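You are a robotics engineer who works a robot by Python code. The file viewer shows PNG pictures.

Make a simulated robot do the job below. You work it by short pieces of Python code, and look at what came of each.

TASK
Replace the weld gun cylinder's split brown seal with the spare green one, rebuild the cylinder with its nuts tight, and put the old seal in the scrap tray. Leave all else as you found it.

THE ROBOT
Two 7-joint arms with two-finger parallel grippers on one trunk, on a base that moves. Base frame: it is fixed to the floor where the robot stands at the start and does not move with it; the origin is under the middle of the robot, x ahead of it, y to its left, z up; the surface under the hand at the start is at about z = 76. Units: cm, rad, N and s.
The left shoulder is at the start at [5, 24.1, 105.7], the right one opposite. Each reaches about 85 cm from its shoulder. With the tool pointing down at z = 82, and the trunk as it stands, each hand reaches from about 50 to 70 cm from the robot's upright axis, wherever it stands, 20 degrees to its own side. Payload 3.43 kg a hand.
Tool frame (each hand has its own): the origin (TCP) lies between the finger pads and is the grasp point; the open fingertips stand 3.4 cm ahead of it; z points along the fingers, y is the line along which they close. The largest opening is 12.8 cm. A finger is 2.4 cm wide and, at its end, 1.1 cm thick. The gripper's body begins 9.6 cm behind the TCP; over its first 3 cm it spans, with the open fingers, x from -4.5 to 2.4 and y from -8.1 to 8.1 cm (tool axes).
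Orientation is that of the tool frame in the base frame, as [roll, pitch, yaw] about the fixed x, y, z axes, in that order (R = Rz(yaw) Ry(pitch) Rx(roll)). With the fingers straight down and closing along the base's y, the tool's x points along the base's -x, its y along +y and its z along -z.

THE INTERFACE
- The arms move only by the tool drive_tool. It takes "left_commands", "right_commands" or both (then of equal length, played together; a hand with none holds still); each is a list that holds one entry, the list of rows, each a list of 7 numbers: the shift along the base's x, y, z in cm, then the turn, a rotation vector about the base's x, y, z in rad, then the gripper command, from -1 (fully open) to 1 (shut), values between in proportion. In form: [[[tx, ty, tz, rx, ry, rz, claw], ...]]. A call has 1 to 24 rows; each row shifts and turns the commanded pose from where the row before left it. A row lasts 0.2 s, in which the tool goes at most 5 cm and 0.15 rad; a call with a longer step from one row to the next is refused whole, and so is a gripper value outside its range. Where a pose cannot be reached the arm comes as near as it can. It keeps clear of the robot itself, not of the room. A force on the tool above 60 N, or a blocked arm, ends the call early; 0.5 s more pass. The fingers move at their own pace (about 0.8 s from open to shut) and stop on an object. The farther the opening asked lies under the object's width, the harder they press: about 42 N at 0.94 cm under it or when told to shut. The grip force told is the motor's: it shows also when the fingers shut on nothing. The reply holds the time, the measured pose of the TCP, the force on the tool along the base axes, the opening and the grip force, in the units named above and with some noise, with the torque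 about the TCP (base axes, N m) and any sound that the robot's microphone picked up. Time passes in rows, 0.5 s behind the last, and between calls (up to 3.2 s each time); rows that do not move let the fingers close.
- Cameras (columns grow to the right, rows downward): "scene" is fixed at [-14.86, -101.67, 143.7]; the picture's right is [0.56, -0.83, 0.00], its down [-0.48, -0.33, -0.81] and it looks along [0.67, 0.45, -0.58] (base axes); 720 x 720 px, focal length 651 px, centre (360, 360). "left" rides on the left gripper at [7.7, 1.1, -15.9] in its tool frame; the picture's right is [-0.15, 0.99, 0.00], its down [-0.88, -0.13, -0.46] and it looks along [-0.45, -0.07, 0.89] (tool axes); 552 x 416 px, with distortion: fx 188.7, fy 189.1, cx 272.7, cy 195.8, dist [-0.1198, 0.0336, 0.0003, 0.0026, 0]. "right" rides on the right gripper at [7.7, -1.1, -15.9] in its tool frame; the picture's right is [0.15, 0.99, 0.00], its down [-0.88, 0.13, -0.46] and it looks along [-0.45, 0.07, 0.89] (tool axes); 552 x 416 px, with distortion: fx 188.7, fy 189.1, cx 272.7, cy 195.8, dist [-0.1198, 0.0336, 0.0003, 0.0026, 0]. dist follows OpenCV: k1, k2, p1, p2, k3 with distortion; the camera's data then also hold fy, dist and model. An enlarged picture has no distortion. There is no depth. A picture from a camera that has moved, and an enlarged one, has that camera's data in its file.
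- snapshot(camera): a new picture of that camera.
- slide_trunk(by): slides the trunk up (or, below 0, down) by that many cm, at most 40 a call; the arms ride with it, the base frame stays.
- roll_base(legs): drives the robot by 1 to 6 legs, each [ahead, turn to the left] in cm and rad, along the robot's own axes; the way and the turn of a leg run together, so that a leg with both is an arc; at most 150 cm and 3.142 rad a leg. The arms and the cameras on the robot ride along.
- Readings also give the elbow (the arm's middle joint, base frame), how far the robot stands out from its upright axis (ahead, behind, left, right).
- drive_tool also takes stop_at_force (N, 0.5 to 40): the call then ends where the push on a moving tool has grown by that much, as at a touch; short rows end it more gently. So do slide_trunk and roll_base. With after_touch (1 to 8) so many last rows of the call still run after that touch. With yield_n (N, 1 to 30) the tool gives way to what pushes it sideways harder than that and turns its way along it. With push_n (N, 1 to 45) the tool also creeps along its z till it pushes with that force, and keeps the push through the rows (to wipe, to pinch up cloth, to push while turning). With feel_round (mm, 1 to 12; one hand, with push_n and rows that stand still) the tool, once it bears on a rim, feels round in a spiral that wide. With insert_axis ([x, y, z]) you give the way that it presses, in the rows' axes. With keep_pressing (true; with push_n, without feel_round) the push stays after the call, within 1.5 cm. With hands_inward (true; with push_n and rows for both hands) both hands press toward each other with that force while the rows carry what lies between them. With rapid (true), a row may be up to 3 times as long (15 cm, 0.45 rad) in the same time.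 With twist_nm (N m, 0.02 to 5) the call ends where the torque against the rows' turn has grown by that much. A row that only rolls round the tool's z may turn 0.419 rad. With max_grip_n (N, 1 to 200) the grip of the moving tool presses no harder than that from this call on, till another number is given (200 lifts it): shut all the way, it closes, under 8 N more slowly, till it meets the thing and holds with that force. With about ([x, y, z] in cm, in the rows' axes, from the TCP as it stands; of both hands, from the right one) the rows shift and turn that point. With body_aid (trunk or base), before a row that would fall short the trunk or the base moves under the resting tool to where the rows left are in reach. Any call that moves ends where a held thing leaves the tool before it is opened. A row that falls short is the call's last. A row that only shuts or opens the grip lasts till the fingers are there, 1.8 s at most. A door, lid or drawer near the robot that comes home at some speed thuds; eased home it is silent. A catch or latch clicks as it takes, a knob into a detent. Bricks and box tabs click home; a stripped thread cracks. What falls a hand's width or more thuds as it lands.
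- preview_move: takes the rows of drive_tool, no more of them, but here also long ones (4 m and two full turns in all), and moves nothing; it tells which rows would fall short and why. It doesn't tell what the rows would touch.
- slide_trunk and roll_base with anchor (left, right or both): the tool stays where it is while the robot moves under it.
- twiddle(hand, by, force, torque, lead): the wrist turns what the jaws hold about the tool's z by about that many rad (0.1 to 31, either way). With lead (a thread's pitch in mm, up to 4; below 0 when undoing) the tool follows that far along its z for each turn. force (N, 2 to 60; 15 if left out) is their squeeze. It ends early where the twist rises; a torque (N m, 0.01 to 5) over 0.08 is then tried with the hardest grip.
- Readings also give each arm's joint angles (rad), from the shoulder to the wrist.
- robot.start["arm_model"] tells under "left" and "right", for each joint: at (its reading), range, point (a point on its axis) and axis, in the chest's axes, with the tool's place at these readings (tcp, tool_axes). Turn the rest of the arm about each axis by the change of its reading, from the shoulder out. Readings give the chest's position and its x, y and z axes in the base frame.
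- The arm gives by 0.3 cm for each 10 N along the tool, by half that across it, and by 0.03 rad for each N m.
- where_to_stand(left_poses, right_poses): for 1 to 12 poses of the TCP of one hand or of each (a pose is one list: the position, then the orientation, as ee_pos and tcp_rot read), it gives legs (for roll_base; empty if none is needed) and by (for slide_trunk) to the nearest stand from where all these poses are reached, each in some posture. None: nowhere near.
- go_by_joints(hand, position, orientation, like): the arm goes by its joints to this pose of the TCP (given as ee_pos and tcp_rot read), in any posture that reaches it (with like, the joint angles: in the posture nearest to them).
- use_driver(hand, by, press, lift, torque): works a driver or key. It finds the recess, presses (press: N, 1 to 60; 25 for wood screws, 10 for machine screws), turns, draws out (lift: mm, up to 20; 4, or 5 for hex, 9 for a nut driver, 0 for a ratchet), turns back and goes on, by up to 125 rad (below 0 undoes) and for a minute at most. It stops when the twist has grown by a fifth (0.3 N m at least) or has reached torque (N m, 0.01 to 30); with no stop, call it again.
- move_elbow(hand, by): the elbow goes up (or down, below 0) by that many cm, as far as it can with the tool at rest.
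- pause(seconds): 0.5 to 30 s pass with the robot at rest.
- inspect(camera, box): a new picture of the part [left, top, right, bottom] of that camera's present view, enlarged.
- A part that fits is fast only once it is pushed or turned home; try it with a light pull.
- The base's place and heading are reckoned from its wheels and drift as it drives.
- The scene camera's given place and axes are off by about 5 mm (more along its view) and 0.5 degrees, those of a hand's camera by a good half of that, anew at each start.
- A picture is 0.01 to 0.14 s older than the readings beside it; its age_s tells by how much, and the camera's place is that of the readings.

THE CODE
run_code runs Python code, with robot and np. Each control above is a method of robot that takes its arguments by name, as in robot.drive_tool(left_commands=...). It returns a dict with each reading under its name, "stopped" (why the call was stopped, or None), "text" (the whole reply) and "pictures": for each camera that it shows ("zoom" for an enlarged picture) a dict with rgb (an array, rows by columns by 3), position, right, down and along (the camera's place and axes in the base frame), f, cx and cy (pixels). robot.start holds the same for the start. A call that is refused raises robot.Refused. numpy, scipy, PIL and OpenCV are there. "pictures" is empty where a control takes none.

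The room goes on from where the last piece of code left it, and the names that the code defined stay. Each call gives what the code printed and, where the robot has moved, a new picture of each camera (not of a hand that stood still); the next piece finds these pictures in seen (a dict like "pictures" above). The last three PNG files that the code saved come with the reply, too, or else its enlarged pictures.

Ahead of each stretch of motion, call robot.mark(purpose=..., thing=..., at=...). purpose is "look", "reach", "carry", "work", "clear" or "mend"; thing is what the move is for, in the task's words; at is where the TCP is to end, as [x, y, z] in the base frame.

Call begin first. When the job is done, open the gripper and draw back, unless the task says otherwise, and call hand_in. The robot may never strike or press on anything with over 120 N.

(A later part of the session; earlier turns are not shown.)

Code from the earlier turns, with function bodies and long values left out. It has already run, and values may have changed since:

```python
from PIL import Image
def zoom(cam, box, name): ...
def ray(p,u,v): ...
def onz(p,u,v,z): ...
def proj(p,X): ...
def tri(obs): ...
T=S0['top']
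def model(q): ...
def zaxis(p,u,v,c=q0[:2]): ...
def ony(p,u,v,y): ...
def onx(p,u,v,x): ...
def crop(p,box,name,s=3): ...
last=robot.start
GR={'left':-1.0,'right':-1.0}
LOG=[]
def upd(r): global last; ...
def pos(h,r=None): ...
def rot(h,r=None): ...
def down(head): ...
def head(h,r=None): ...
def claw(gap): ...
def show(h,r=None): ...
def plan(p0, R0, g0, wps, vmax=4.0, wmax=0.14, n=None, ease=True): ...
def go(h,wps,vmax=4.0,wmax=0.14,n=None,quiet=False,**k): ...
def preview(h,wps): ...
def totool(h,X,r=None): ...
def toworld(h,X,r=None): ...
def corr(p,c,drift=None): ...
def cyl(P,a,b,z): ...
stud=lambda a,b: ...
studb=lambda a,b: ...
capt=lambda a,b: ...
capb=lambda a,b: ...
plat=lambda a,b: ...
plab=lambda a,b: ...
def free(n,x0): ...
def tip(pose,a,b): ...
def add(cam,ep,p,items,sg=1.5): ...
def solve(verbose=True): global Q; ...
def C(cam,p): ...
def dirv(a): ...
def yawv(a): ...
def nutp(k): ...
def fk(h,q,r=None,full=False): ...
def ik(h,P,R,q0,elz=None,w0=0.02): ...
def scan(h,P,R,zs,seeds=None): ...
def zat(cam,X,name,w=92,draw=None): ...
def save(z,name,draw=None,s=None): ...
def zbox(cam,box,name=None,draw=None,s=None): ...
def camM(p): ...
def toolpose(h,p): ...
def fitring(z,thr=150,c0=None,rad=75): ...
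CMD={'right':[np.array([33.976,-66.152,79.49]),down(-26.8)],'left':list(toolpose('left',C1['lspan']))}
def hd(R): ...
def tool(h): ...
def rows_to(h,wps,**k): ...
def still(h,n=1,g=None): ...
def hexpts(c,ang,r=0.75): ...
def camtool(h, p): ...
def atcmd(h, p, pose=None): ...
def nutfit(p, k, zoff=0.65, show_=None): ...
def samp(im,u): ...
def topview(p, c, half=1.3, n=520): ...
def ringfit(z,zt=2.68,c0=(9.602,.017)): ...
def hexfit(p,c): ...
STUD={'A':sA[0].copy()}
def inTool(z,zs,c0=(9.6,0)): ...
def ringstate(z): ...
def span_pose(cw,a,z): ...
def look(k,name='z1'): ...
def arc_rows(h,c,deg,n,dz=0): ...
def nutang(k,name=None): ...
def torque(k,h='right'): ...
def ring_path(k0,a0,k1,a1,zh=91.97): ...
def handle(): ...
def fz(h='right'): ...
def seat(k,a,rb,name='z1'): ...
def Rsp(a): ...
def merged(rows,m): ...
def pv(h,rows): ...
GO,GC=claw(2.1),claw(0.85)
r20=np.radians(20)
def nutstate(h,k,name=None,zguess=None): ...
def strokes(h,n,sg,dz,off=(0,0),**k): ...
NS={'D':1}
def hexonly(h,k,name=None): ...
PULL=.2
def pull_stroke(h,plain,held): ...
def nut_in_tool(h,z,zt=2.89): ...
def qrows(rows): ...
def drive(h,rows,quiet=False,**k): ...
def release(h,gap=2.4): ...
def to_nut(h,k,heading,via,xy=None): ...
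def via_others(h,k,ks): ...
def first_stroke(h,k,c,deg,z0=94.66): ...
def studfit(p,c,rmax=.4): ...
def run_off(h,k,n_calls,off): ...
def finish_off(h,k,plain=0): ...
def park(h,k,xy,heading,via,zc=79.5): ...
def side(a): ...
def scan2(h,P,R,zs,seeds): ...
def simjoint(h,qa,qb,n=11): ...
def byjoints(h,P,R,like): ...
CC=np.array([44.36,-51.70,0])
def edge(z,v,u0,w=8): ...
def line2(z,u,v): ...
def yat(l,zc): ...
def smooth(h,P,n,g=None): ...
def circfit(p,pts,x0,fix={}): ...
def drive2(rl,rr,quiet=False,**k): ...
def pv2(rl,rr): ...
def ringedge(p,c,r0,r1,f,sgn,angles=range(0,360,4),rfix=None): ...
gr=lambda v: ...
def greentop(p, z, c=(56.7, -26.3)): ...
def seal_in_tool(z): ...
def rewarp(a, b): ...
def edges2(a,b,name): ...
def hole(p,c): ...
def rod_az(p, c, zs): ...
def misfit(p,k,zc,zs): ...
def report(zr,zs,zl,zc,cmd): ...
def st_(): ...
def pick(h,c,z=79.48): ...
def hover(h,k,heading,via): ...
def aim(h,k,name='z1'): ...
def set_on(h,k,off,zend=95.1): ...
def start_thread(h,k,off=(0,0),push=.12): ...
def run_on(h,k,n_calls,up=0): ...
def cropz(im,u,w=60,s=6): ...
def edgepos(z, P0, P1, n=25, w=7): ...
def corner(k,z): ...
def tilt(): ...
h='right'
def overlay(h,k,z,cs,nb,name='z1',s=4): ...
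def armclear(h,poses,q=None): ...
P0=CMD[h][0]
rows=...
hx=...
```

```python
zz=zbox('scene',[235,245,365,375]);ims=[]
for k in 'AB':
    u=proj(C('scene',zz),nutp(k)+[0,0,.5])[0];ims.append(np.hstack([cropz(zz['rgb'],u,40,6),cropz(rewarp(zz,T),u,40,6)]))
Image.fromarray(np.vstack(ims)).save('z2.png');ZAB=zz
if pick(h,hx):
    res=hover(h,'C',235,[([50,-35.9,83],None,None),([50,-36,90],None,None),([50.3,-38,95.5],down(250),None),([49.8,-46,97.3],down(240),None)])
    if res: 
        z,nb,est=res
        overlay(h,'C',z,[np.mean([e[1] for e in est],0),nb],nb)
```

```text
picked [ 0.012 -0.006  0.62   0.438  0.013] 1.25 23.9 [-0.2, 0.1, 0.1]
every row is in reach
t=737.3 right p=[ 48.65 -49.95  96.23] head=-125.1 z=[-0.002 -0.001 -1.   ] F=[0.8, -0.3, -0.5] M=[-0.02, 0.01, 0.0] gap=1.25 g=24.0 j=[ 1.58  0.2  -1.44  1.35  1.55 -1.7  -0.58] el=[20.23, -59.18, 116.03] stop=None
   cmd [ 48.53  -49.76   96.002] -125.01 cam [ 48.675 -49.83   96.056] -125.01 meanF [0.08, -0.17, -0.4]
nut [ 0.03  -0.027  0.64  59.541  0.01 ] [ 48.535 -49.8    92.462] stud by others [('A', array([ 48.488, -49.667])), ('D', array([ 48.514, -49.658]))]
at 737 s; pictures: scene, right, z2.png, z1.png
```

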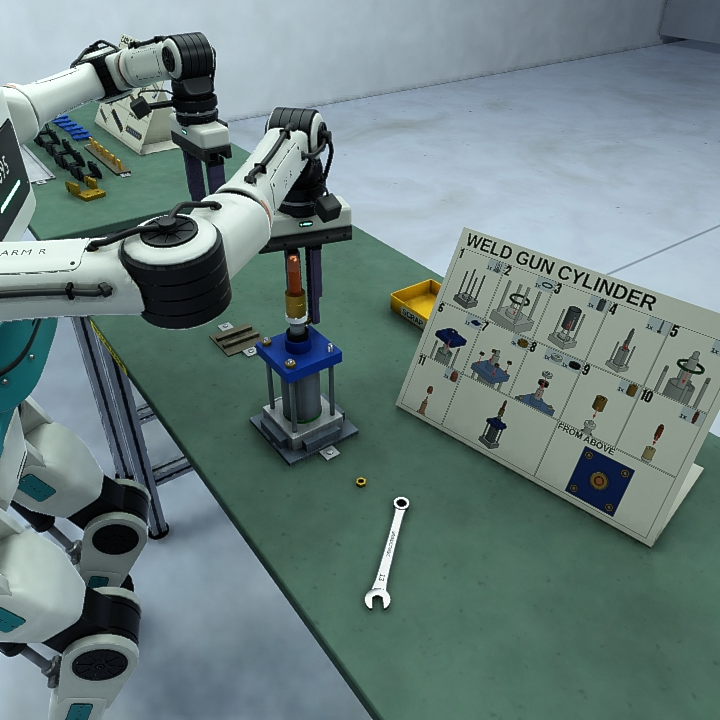

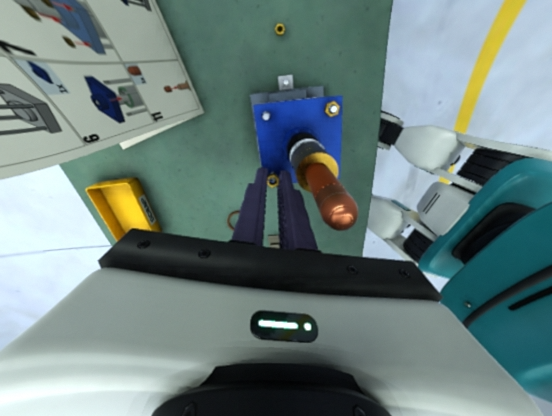

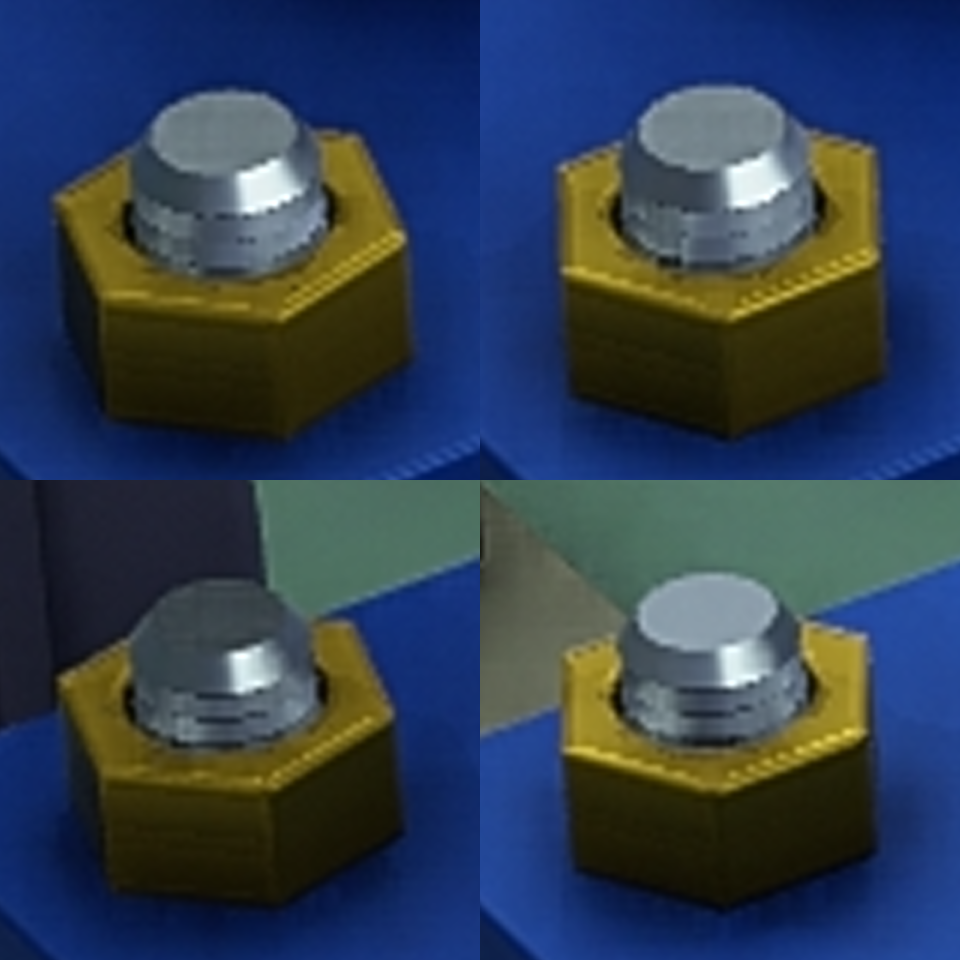

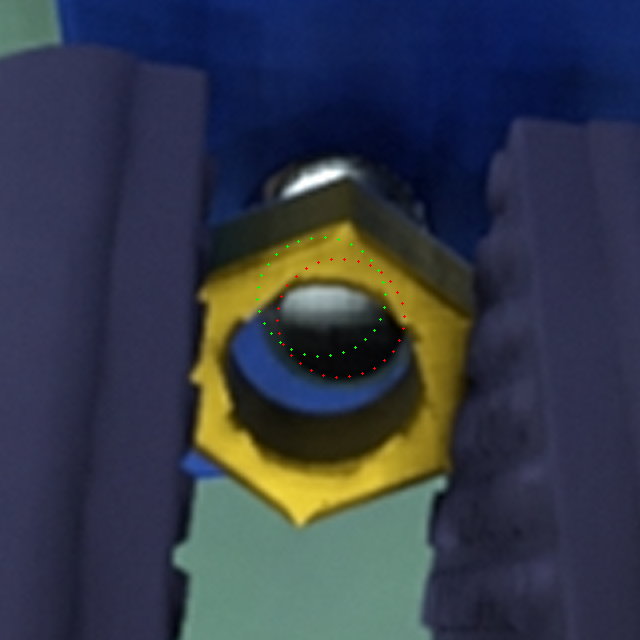

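```python
def put_on(h,k,z,nb,est):
    robot.mark(purpose='work',thing='screw on nut '+k,at=[STUD[k][0],STUD[k][1],94.66])
    g=GR[h];e=np.mean([e_[1] for e_ in est],0)-nb[:2]
    drive(h,[[e[0]*.8,e[1]*.8,-.15,0,0,0,g]]+still(h,2),quiet=True)
    z,nb,est=aim(h,k,None);e=np.mean([e_[1] for e_ in est],0)-nb[:2];print(e)
    if np.linalg.norm(e)<.12:
        dz=CMD[h][0][2]-95.1
        drive(h,[[e[0]*.6,e[1]*.6,-dz/7,0,0,0,g]]+[[0,0,-dz/7,0,0,0,g]]*6+still(h,2),stop_at_force=5)
        z,nb,est=aim(h,k,None)
    overlay(h,k,z,[np.mean([e[1] for e in est],0),nb],nb);return z,nb,est
z,nb,est=put_on(h,'C',z,nb,est)
```

```text
nut [ 0.03  -0.026  0.641 59.503  0.008] [ 48.504 -49.69   92.312] stud by others [('A', array([ 48.482, -49.628])), ('D', array([ 48.51 , -49.621]))]
[-0.008  0.065]
t=740.0 right p=[ 48.42 -49.74  95.31] head=-125.1 z=[-0.002 -0.001 -1.   ] F=[-2.3, -0.6, 2.9] M=[-0.01, 0.08, 0.02] gap=1.25 g=24.0 j=[ 1.57  0.2  -1.45  1.35  1.54 -1.69 -0.58] el=[19.99, -58.67, 115.57] stop=None
   cmd [ 48.5   -49.61   95.102] -125.01 cam [ 48.498 -49.713  95.363] -124.96 meanF [-1.11, -0.48, 2.87]
nut [ 0.04  -0.029  0.642  0.012  0.009] [ 48.501 -49.659  91.562] stud by others [('A', array([ 48.528, -49.701])), ('D', array([ 48.497, -49.665]))]
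at 740 s; pictures: scene, right, z1.png
```

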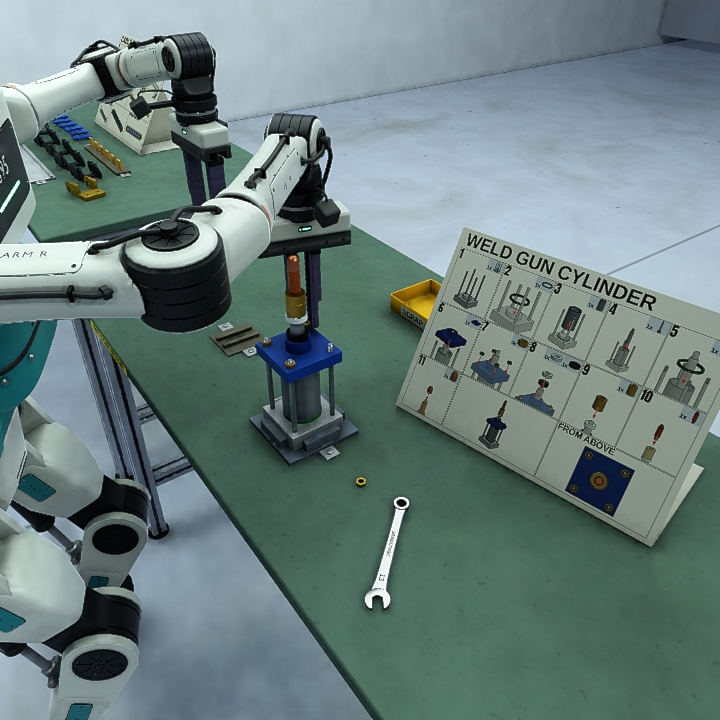

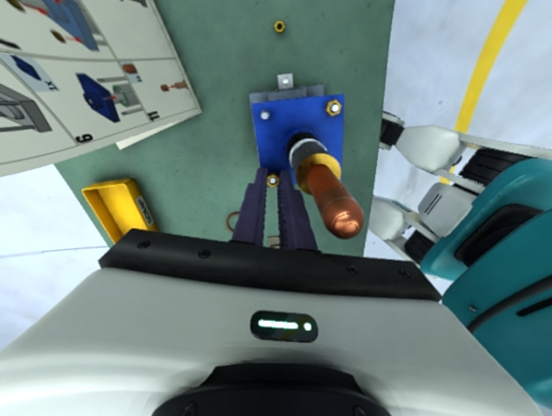

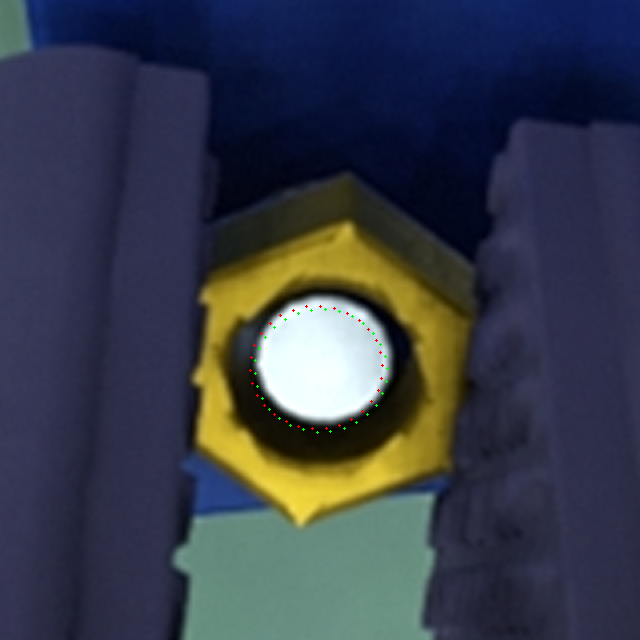

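```python
def start_thread2(h,k,off=(0,0),z0=95.27,push=.12):
    d=z0-CMD[h][0][2];p1=max(push-d,0)
    rows=[[off[0]/3,off[1]/3,-(p1+.021)/3,0,0,-r20,GR[h]]]*3+[[0,0,0,0,0,0,GO]]+[[0,0,(p1+d)/3,0,0,r20,GO]]*3
    rows+=[[0,0,0,0,0,0,GC]]+[[0,0,-(push+.021)/3,0,0,-r20,GC]]*3+[[0,0,0,0,0,0,GO]]+[[0,0,push/3,0,0,r20,GO]]*3
    rows+=[[0,0,0,0,0,0,GC]]+[[0,0,(PULL-.021)/3,0,0,-r20,GC]]*3+[[0,0,0,0,0,0,GC]]*2
    drive(h,rows);NS[k]=3;return fz(h)<-2
ok=start_thread2(h,'C',off=(0,-.06));print(ok)
z=zat(h,STUD['C'],'z1');print(nut_in_tool(h,z)[0])
if ok: print(run_on(h,'C',8))
```

```text
t=746.1 right p=[ 48.4  -49.78  95.28] head=174.5 z=[-0.009  0.001 -1.   ] F=[-0.6, 2.6, -2.1] M=[0.03, 0.01, 0.0] gap=1.26 g=14.8 j=[ 1.56  0.2  -1.44  1.35  1.54 -1.7   0.47] el=[20.33, -58.89, 115.44] stop=None
   cmd [ 48.5   -49.67   95.402] 175.0 cam [ 48.43  -49.791  95.268] 174.56 meanF [-0.78, 2.27, -2.15]
True
[-0.016 -0.016  0.641 59.24   0.009]
6 756.0 [0.3, -0.1, 0.4] None [ 48.424 -49.702   0.648  55.913   0.004] [-0.08 -0.03] 95.19 95.14
9 764.7 [-0.2, 0.5, -0.1] None [ 48.575 -49.626   0.646  54.604   0.004] [0.07 0.04] 95.21 95.08
12 773.0 [0.1, -0.1, 0.4] None [ 48.516 -49.702   0.648  54.181   0.004] [ 0.02 -0.03] 95.0 95.02
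15 781.1 [0.3, -0.2, 1.1] None {'stud': array([ 48.519, -49.71 ]), 'r': np.float64(0.302), 'rise': np.float64(0.282), 'ang': np.float64(54.7), 'ap': np.float64(0.647), 'res': np.float64(0.005), 'lat': 0.004} [ 0.02 -0.04] 95.02 94.96
18 789.4 [0.7, 0.0, -0.5] None {'stud': array([ 48.559, -49.678]), 'r': np.float64(0.302), 'rise': np.float64(0.22), 'ang': np.float64(55.1), 'ap': np.float64(0.647), 'res': np.float64(0.004), 'lat': 0.005} [ 0.06 -0.01] 95.07 94.9
21 797.7 [-1.0, -0.9, -0.6] None {'stud': array([ 48.54 , -49.672]), 'r': np.float64(0.302), 'rise': np.float64(0.154), 'ang': np.float64(55.0), 'ap': np.float64(0.648), 'res': np.float64(0.005), 'lat': 0.005} [ 0.04 -0.  ] 94.94 94.84
24 805.8 [0.1, -0.2, -0.8] None {'stud': array([ 48.513, -49.69 ]), 'r': np.float64(0.301), 'rise': np.float64(0.092), 'ang': np.float64(55.0), 'ap': np.float64(0.646), 'res': np.float64(0.004), 'lat': 0.005} [ 0.01 -0.02] 94.93 94.78
27 813.7 [-0.3, -0.6, 0.5] None {'stud': array([ 48.579, -49.671]), 'r': np.float64(0.301), 'rise': np.float64(0.031), 'ang': np.float64(56.2), 'ap': np.float64(0.648), 'res': np.float64(0.004), 'lat': 0.003} [ 0.08 -0.  ] 94.78 94.72
True
at 814 s; pictures: scene, right, z1.png
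```

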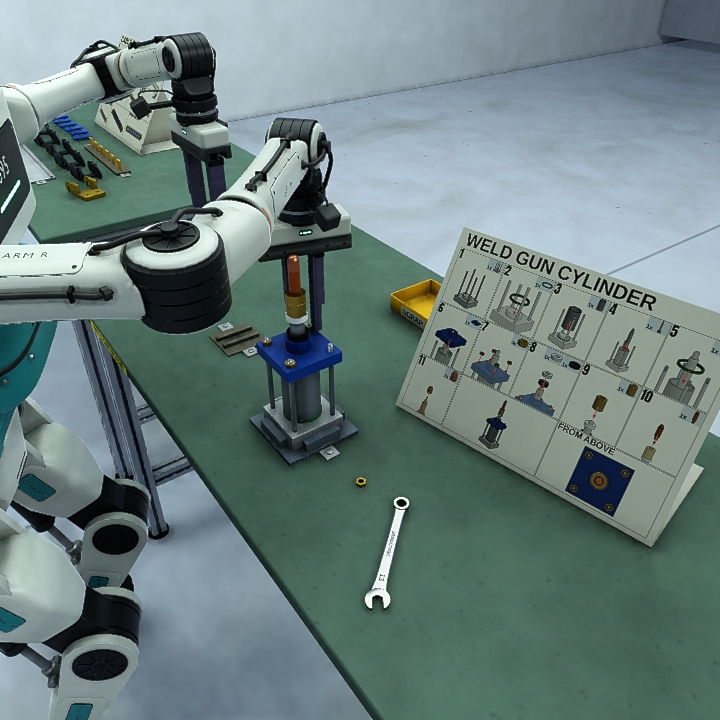

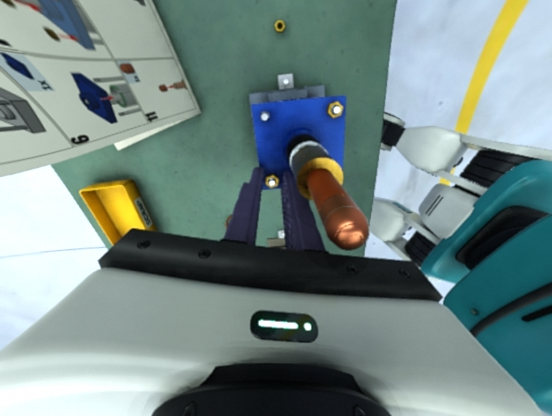

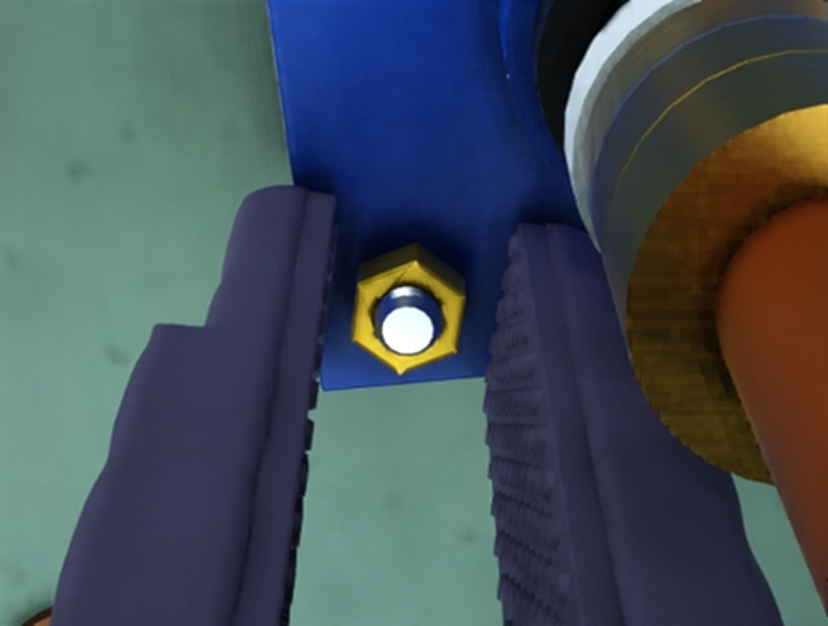

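```python
strokes(h,2,-1,-.0208)
drive(h,[[0,0,0,0,0,0,GC]],quiet=True)
r9=np.radians(9)
drive(h,[[0,0,-.002,0,0,-r9,GC]]*5+[[0,0,0,0,0,0,GC]],twist_nm=0.2)
print(tilt())
z=zat(h,STUD['C'],'z1');print(nut_in_tool(h,z)[0])
```

```text
t=821.3 right p=[ 48.55 -49.75  94.75] head=-170.1 z=[ 0.003 -0.004 -1.   ] F=[-1.0, 0.2, 0.3] M=[-0.02, 0.02, 0.04] gap=1.25 g=15.1 j=[ 1.56  0.21 -1.45  1.36  1.53 -1.69  0.21] el=[19.97, -58.73, 115.04] stop=None
   cmd [ 48.5   -49.67   94.672] -169.99 cam [ 48.491 -49.659  94.595] -170.08 meanF None
{'far edge near C': np.float64(-0.32), 'far edge near D': np.float64(0.17), 'AD low near A': np.float64(-0.38), 'AD low near D': np.float64(0.09), 'AB low near A': np.float64(0.16), 'AB low near B': np.float64(-0.56)}
[-0.078 -0.044  0.683  6.719  0.052]
at 821 s; pictures: scene, right, z1.png
```

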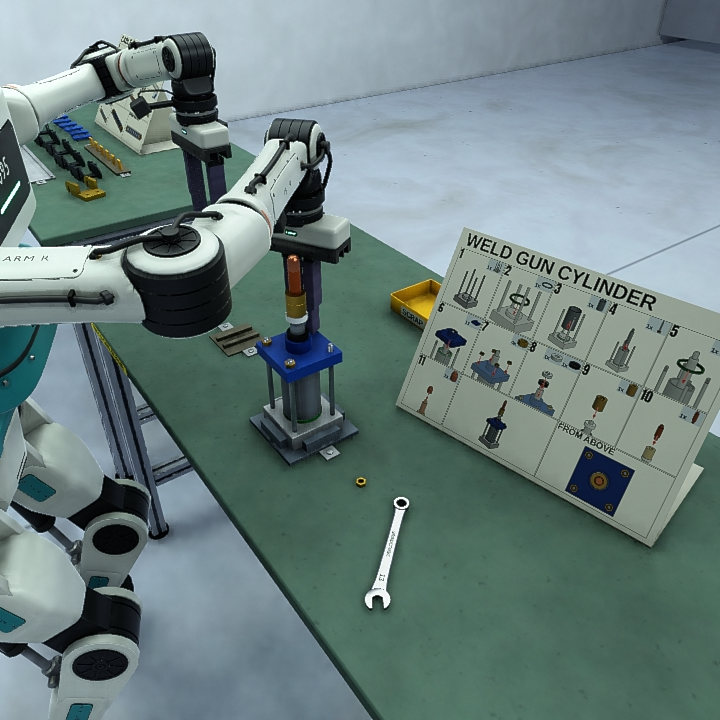

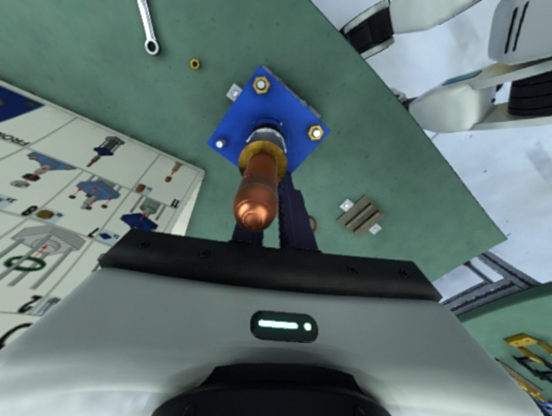

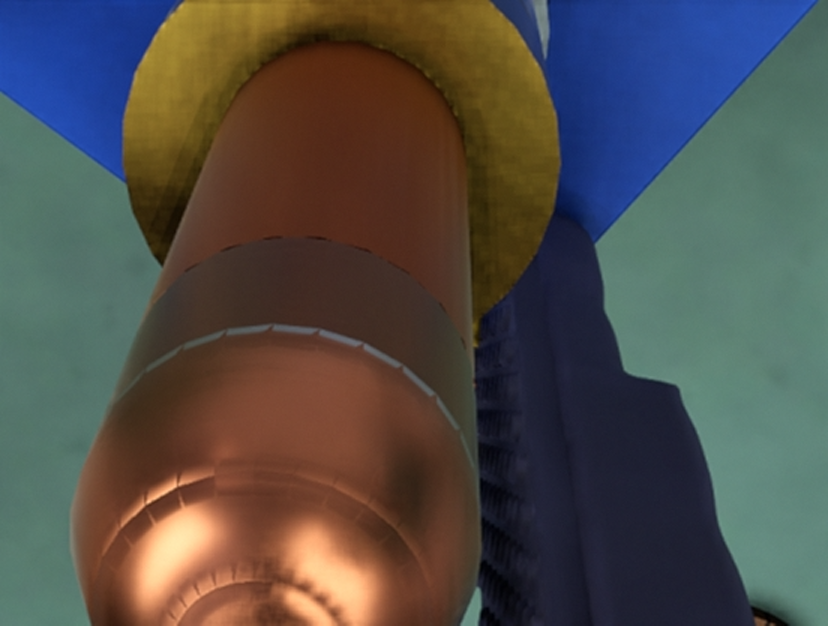

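```python
r5=np.radians(5)
drive(h,[[0,0,0,0,0,-r5,GC]]*3+[[0,0,0,0,0,0,GC]]*2,twist_nm=0.2)
print(tilt())
z=zat(h,STUD['C'],'z1');print(nut_in_tool(h,z)[0],nutstate(h,'C'))
```

```text
t=822.3 right p=[ 48.58 -49.74  94.75] head=174.8 z=[-0.005 -0.002 -1.   ] F=[-1.9, 0.7, -0.3] M=[0.04, 0.12, 0.05] gap=1.25 g=14.6 j=[ 1.55  0.2  -1.44  1.35  1.52 -1.7   0.47] el=[20.17, -58.86, 114.84] stop=None
   cmd [ 48.5   -49.67   94.672] 175.0 cam [ 48.563 -49.68   94.759] 174.96 meanF [-3.29, 1.33, -0.22]
{'far edge near C': np.float64(-0.29), 'far edge near D': np.float64(0.17), 'AD low near A': np.float64(-0.38), 'AD low near D': np.float64(0.12), 'AB low near A': np.float64(0.19), 'AB low near B': np.float64(-0.56)}
[-0.032 -0.026  0.639 59.017  0.009] {'stud': array([ 48.547, -49.691]), 'r': np.float64(0.301), 'rise': np.float64(-0.013), 'ang': np.float64(56.5), 'ap': np.float64(0.639), 'res': np.float64(0.009), 'lat': 0.002}
at 822 s; pictures: scene, right, z1.png
```

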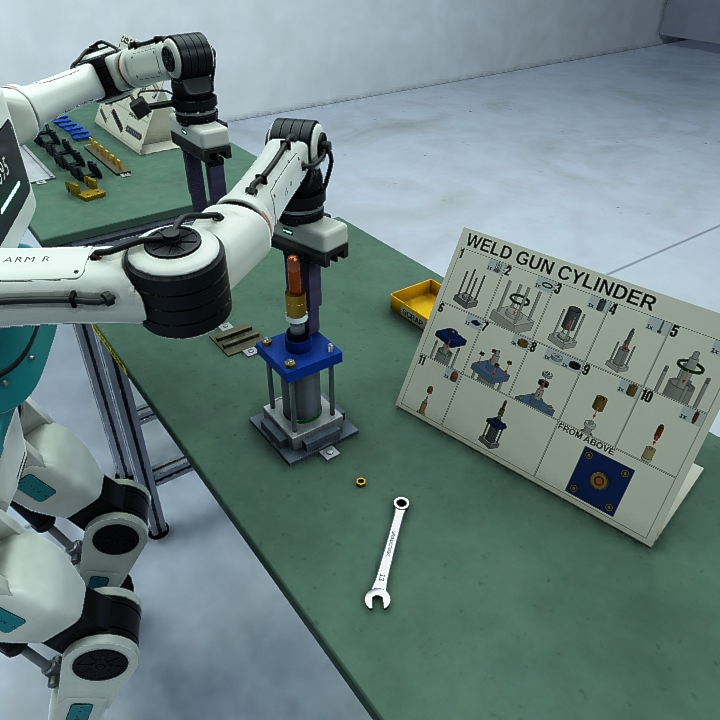

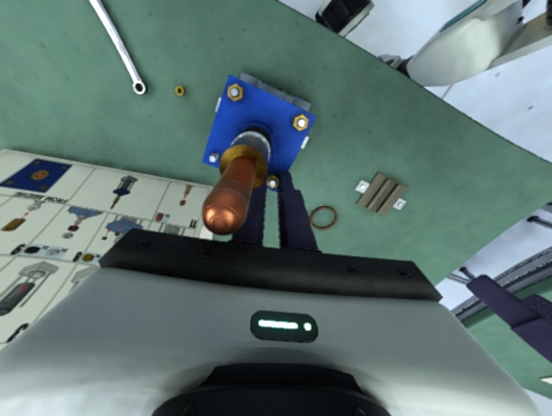

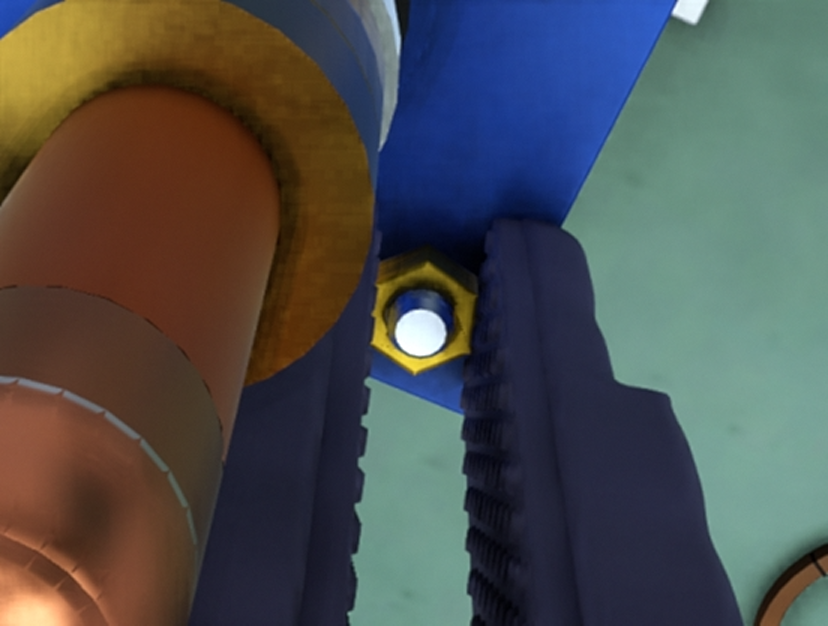

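```python
drive(h,[[0,0,0,0,0,0,GO]]+[[0,0,0,0,0,r20,GO]]*3,quiet=True);NS['C']=30
print(nutstate(h,'C'))
drive(h,[[0,0,0,0,0,0,GC]],quiet=True)
r7=np.radians(7.5)
drive(h,[[0,0,0,0,0,-r7,GC]]*8+[[0,0,0,0,0,0,GC]]*2,twist_nm=0.12)
print(tilt())
z=zat(h,STUD['C'],'z1');print(nut_in_tool(h,z)[0])
```

```text
{'stud': array([ 48.486, -49.64 ]), 'r': np.float64(0.301), 'rise': np.float64(-0.039), 'ang': np.float64(57.1), 'ap': np.float64(0.647), 'res': np.float64(0.004), 'lat': 0.006}
t=826.4 right p=[ 48.5  -49.77  94.73] head=-138.0 z=[-0.002  0.003 -1.   ] F=[-0.3, -0.1, 0.2] M=[0.01, 0.02, 0.04] gap=1.29 g=18.4 j=[ 1.55  0.2  -1.45  1.35  1.53 -1.68 -0.35] el=[20.05, -59.01, 115.25] stop=stopped in row 3 (right hand): the torque grew by the amount asked; the commanded pose is now the measured one
   cmd [ 48.5   -49.67   94.672] -137.77 cam [ 48.626 -49.773  94.738] -137.86 meanF None
{'far edge near C': np.float64(-0.32), 'far edge near D': np.float64(0.17), 'AD low near A': np.float64(-0.4), 'AD low near D': np.float64(0.14), 'AB low near A': np.float64(0.14), 'AB low near B': np.float64(-0.59)}
[-0.004 -0.031  0.638 55.162  0.007]
at 826 s; pictures: scene, right, z1.png
```

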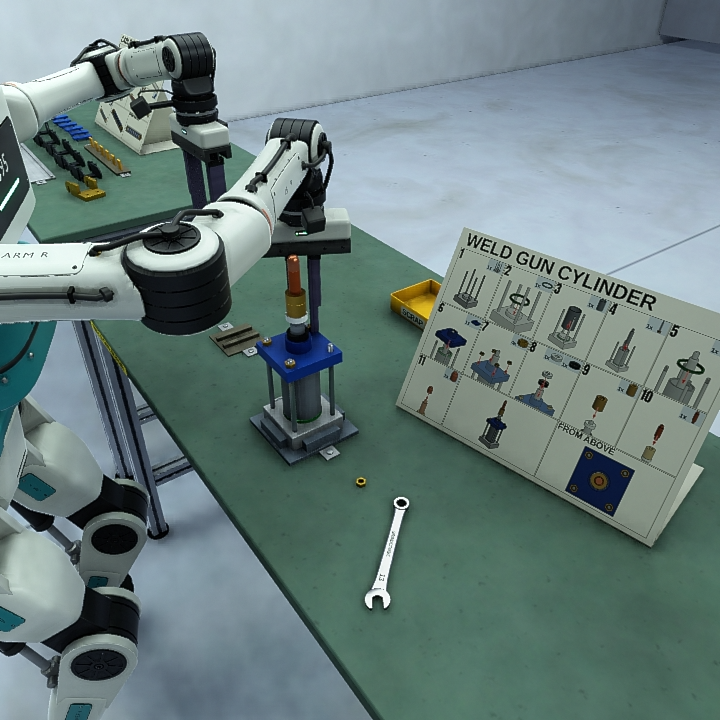

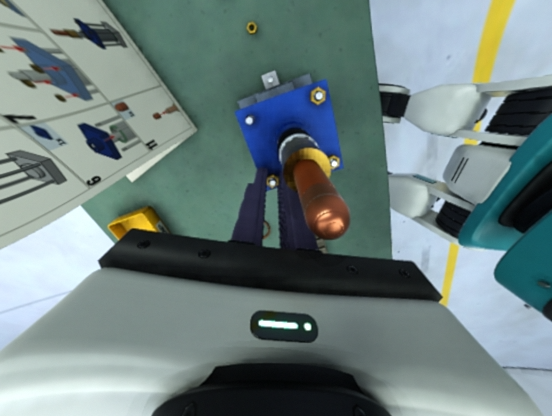

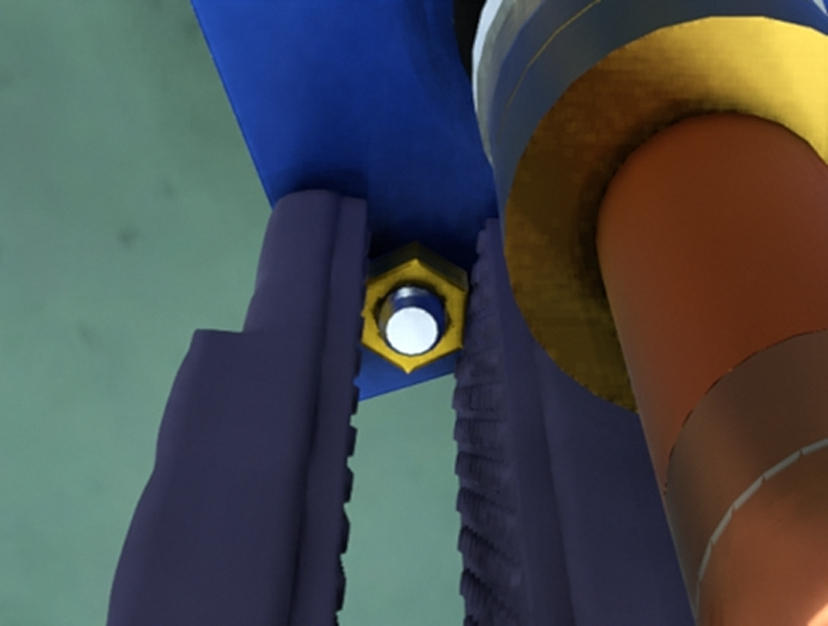

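```python
ANG={'A':54.2,'B':55,'C':47}
robot.mark(purpose='reach',thing='nut D',at=[39.3,-65.8,79.48])
P0=CMD[h][0];R0=CMD[h][1]
rows=[[0,0,0,0,0,0,GO],[0,0,.9,0,0,0,GO]]+plan(P0+[0,0,.9],R0,GO,[([P0[0]+.2,P0[1],97.6],down(218),None),([50,-55,97.6],down(190),None),([45.5,-61.5,96.5],down(160),claw(2.4)),([40,-65.4,90],down(150),None),([39.3,-65.8,84.5],None,None),([39.3,-65.8,80.7],None,None)],vmax=3.4)+still(h,2,claw(2.4))
for r in LOG:
    if np.linalg.norm(np.array(r['right_ee_pos'])-[39.3,-65.8,79.7])<1: print(r['time_s'],r['right_joint angles'],r['right_elbow'])
if pv(h,rows):
    drive(h,rows)
    z=zat(h,[39.3,-65.8,76.5],'z1');pc=C(h,atcmd(h,z,CMD[h]));hx=hexfit(pc,np.array([39.3,-65.8,76.65]));print(hx)
```

```text
177.8 [1.358, 0.55, -1.634, 1.29, 1.442, -1.36, 0.518] [10.33, -63.42, 109.95]
178.5 [1.358, 0.55, -1.634, 1.29, 1.442, -1.36, 0.518] [10.33, -63.42, 109.95]
every row is in reach
t=830.8 right p=[ 39.55 -65.88  80.66] head=149.5 z=[-0.002  0.002 -1.   ] F=[0.2, -0.6, -0.1] M=[-0.03, -0.01, -0.03] gap=2.48 g=0.0 j=[ 1.32  0.56 -1.53  1.3   1.4  -1.43  0.51] el=[9.84, -63.34, 108.85] stop=None
   cmd [ 39.3   -65.8    80.702] 149.98 cam [ 39.508 -65.902  80.573] 149.78 meanF [0.08, 0.15, -0.66]
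[ 39.33  -65.708   0.649  30.131   0.004]
at 831 s; pictures: scene, right, z1.png
```

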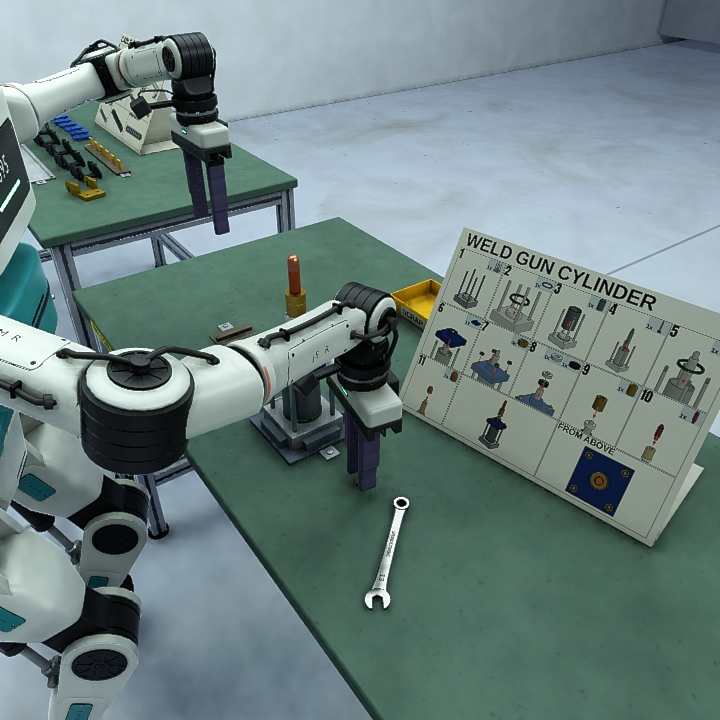

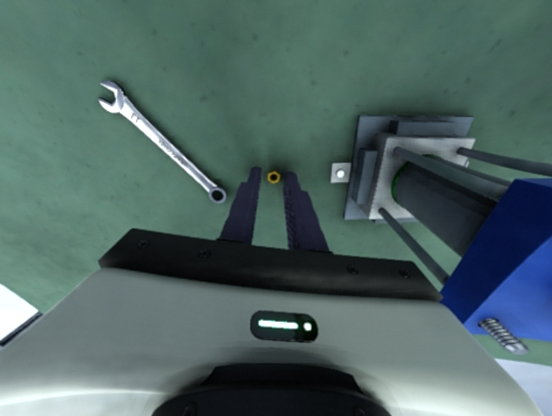

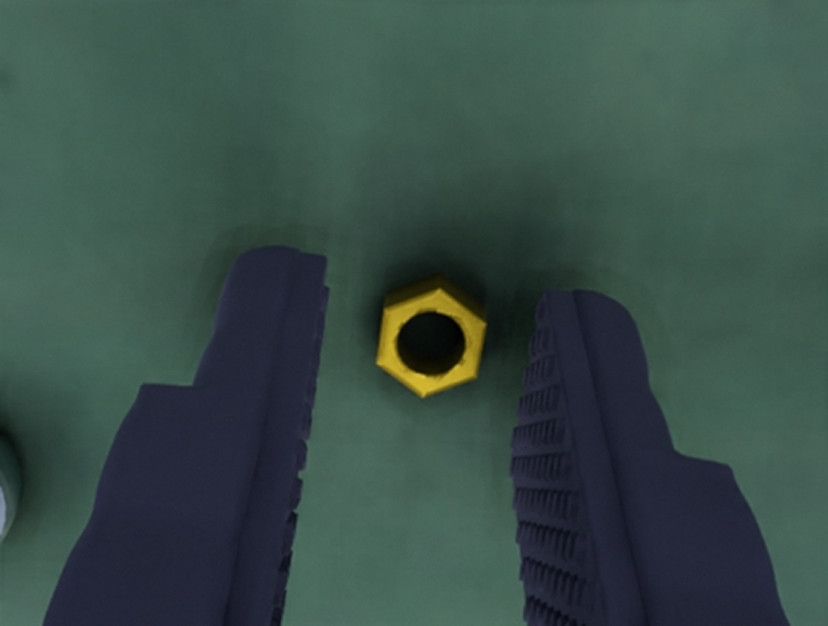

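```python
if pick(h,hx,z=79.5):
    res=hover(h,'D',145,[([39.3,-65.75,83],None,None),([40.2,-65.2,91],None,None),([44.5,-61,97],down(146),None)])
    if res: 
        z,nb,est=res
        overlay(h,'D',z,[np.mean([e[1] for e in est],0),nb],nb)
```

```text
picked [-0.13  -0.015  0.639 59.867  0.012] 1.2 27.8 [0.9, 0.9, -0.6]
every row is in reach
t=834.9 right p=[ 46.34 -56.01  96.02] head=144.5 z=[-0.002  0.002 -1.   ] F=[0.2, -0.6, 0.0] M=[0.0, -0.01, 0.0] gap=1.2 g=27.8 j=[ 1.55  0.33 -1.41  1.34  1.52 -1.72  0.85] el=[16.84, -61.07, 115.04] stop=None
   cmd [ 46.33  -55.86   96.002] 144.99 cam [ 46.266 -56.081  95.981] 144.64 meanF [0.19, 0.12, -0.33]
nut [-0.128 -0.017  0.641 59.333  0.01 ] [ 46.425 -55.947  92.462] stud by others [('A', array([ 46.342, -55.75 ])), ('B', array([ 46.346, -55.757]))]
at 835 s; pictures: scene, right, z1.png
```

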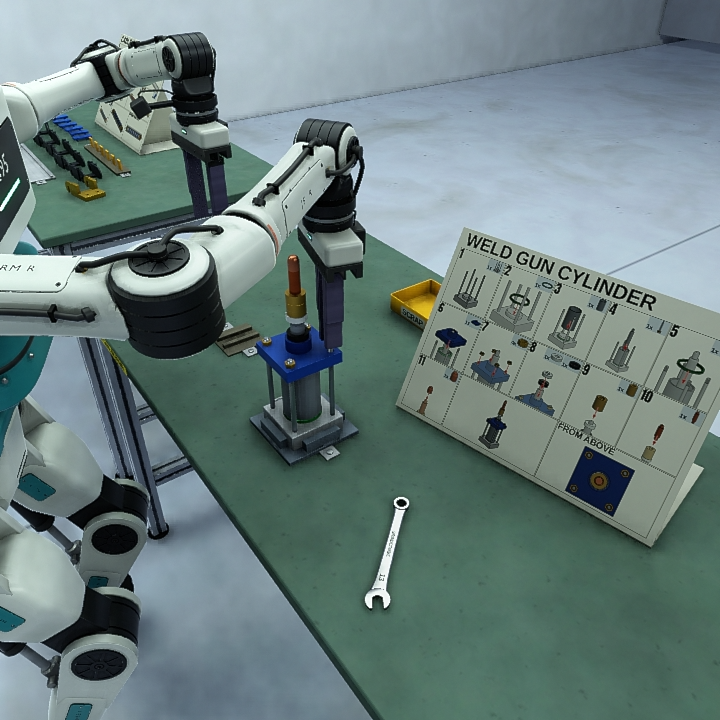

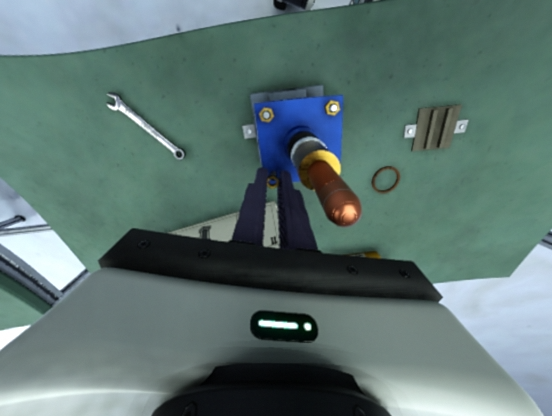

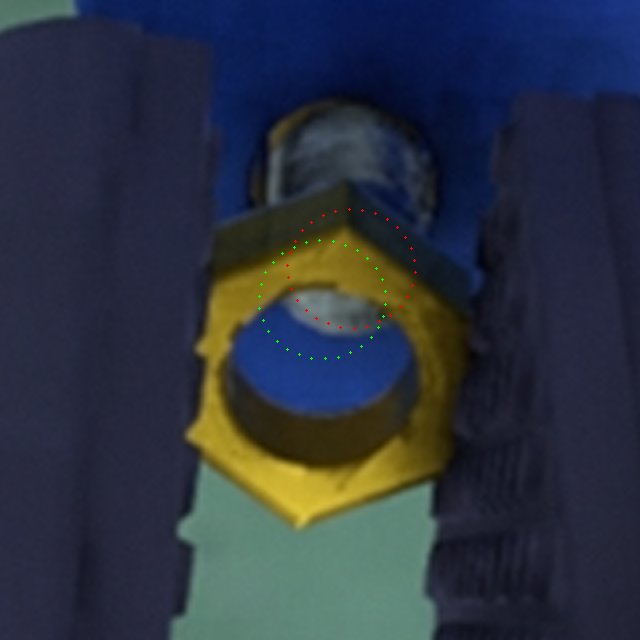

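```python
z,nb,est=put_on(h,'D',z,nb,est)
```

```text
nut [-0.127 -0.013  0.641 59.623  0.011] [ 46.366 -55.793  92.312] stud by others [('A', array([ 46.337, -55.683])), ('B', array([ 46.334, -55.709]))]
[-0.031  0.097]
t=837.5 right p=[ 46.22 -55.86  95.35] head=144.5 z=[-0.006  0.002 -1.   ] F=[-4.1, 0.1, 2.8] M=[0.0, 0.1, 0.0] gap=1.2 g=27.7 j=[ 1.54  0.33 -1.43  1.34  1.52 -1.7   0.86] el=[16.93, -60.81, 115.15] stop=None
   cmd [ 46.25  -55.65   95.102] 144.99 cam [ 46.206 -55.887  95.243] 144.62 meanF [-3.17, 0.02, 2.8]
nut [-0.114 -0.007  0.637 59.056  0.012] [ 46.339 -55.721  91.562] stud by others [('A', array([ 46.324, -55.723])), ('B', array([ 46.295, -55.778]))]
at 838 s; pictures: scene, right, z1.png
```

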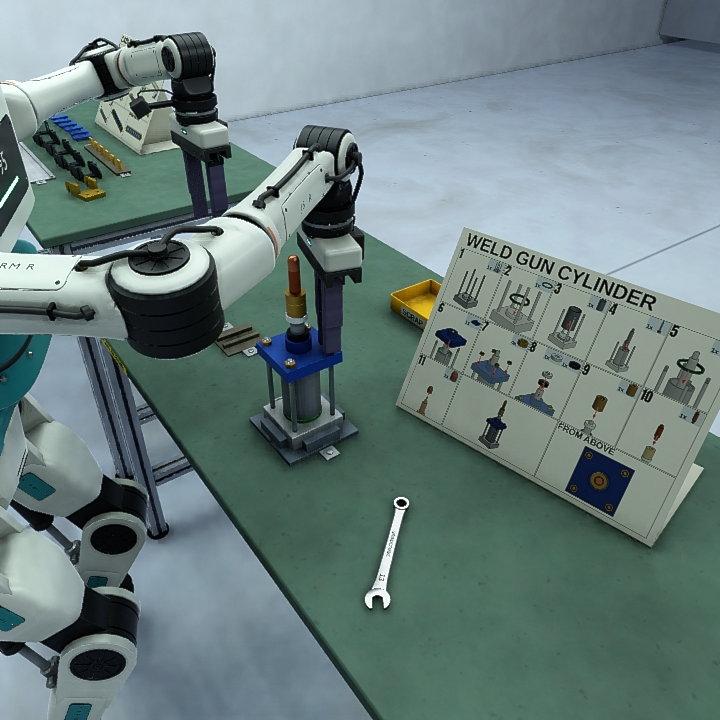

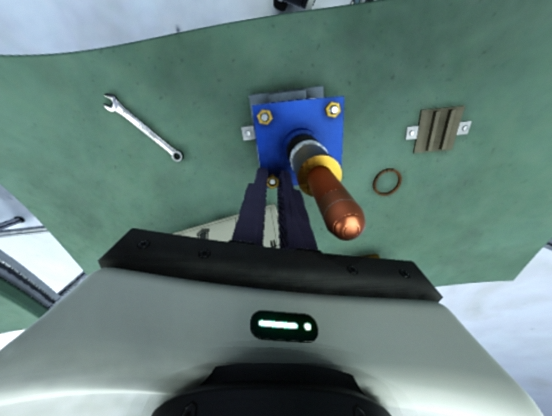

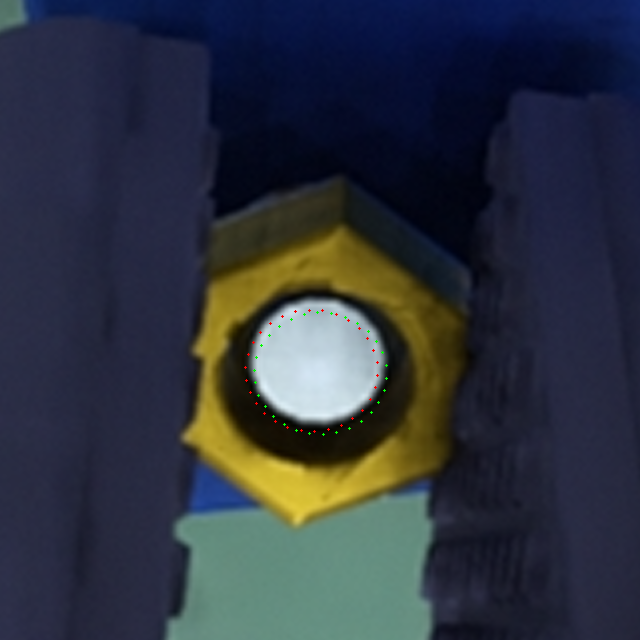

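```python
def start_thread2(h,k,off=(0,0),off2=(0,0),z0=95.27,push=.12):
    d=z0-CMD[h][0][2];p1=max(push-d,0)
    rows=[[off[0]/3,off[1]/3,-(p1+.021)/3,0,0,-r20,GR[h]]]*3+[[0,0,0,0,0,0,GO]]+[[off2[0]/3,off2[1]/3,(p1+d)/3,0,0,r20,GO]]*3
    rows+=[[0,0,0,0,0,0,GC]]+[[0,0,-(push+.021)/3,0,0,-r20,GC]]*3+[[0,0,0,0,0,0,GO]]+[[0,0,push/3,0,0,r20,GO]]*3
    rows+=[[0,0,0,0,0,0,GC]]+[[0,0,(PULL-.021)/3,0,0,-r20,GC]]*3+[[0,0,0,0,0,0,GC]]*2
    drive(h,rows);NS[k]=3;return fz(h)<-2
ok=start_thread2(h,'D',off=(.06,.02),off2=(0,-.14));print(ok)
z=zat(h,STUD['D'],'z1');print(nut_in_tool(h,z)[0])
if ok: print(run_on(h,'D',8))
```

```text
t=843.8 right p=[ 46.43 -55.86  95.29] head=84.7 z=[ 0.002 -0.    -1.   ] F=[0.8, 0.9, -2.9] M=[0.02, 0.0, 0.03] gap=1.24 g=15.6 j=[ 1.53  0.33 -1.41  1.35  1.5  -1.71  1.91] el=[16.84, -61.18, 115.07] stop=None
   cmd [ 46.31  -55.77   95.402] 85.01 cam [ 46.401 -55.944  95.288] 84.8 meanF [0.18, 0.55, -2.15]
True
[ 0.035 -0.02   0.646 59.966  0.006]
6 853.7 [-1.3, 1.1, 0.2] None [ 46.25  -55.789   0.649  24.961   0.003] [-0.06 -0.02] 95.19 95.14
9 861.6 [0.0, 0.2, -0.1] None [ 46.215 -55.808   0.648  24.903   0.003] [-0.09 -0.04] 95.17 95.08
12 869.3 [0.3, -0.3, 0.1] None [ 46.217 -55.854   0.649  25.55    0.003] [-0.09 -0.08] 95.08 95.02
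15 877.5 [-0.3, -0.2, 0.9] None {'stud': array([ 46.223, -55.768]), 'r': np.float64(0.302), 'rise': np.float64(0.286), 'ang': np.float64(24.6), 'ap': np.float64(0.65), 'res': np.float64(0.003), 'lat': 0.001} [-0.09  0.  ] 95.02 94.96
18 885.7 [0.2, 0.5, -1.0] None {'stud': array([ 46.266, -55.77 ]), 'r': np.float64(0.302), 'rise': np.float64(0.229), 'ang': np.float64(24.9), 'ap': np.float64(0.649), 'res': np.float64(0.003), 'lat': 0.002} [-0.04 -0.  ] 94.89 94.9
21 894.0 [-0.5, 0.2, 0.3] None {'stud': array([ 46.281, -55.804]), 'r': np.float64(0.301), 'rise': np.float64(0.163), 'ang': np.float64(25.5), 'ap': np.float64(0.649), 'res': np.float64(0.003), 'lat': 0.002} [-0.03 -0.03] 94.81 94.84
24 902.3 [0.1, -0.6, -0.3] None {'stud': array([ 46.325, -55.79 ]), 'r': np.float64(0.301), 'rise': np.float64(0.106), 'ang': np.float64(24.8), 'ap': np.float64(0.648), 'res': np.float64(0.003), 'lat': 0.004} [ 0.01 -0.02] 94.86 94.78
27 910.8 [-0.1, -0.2, -0.3] None {'stud': array([ 46.298, -55.805]), 'r': np.float64(0.301), 'rise': np.float64(0.044), 'ang': np.float64(24.4), 'ap': np.float64(0.647), 'res': np.float64(0.003), 'lat': 0.001} [-0.01 -0.04] 94.79 94.72
True
at 911 s; pictures: scene, right, z1.png
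```

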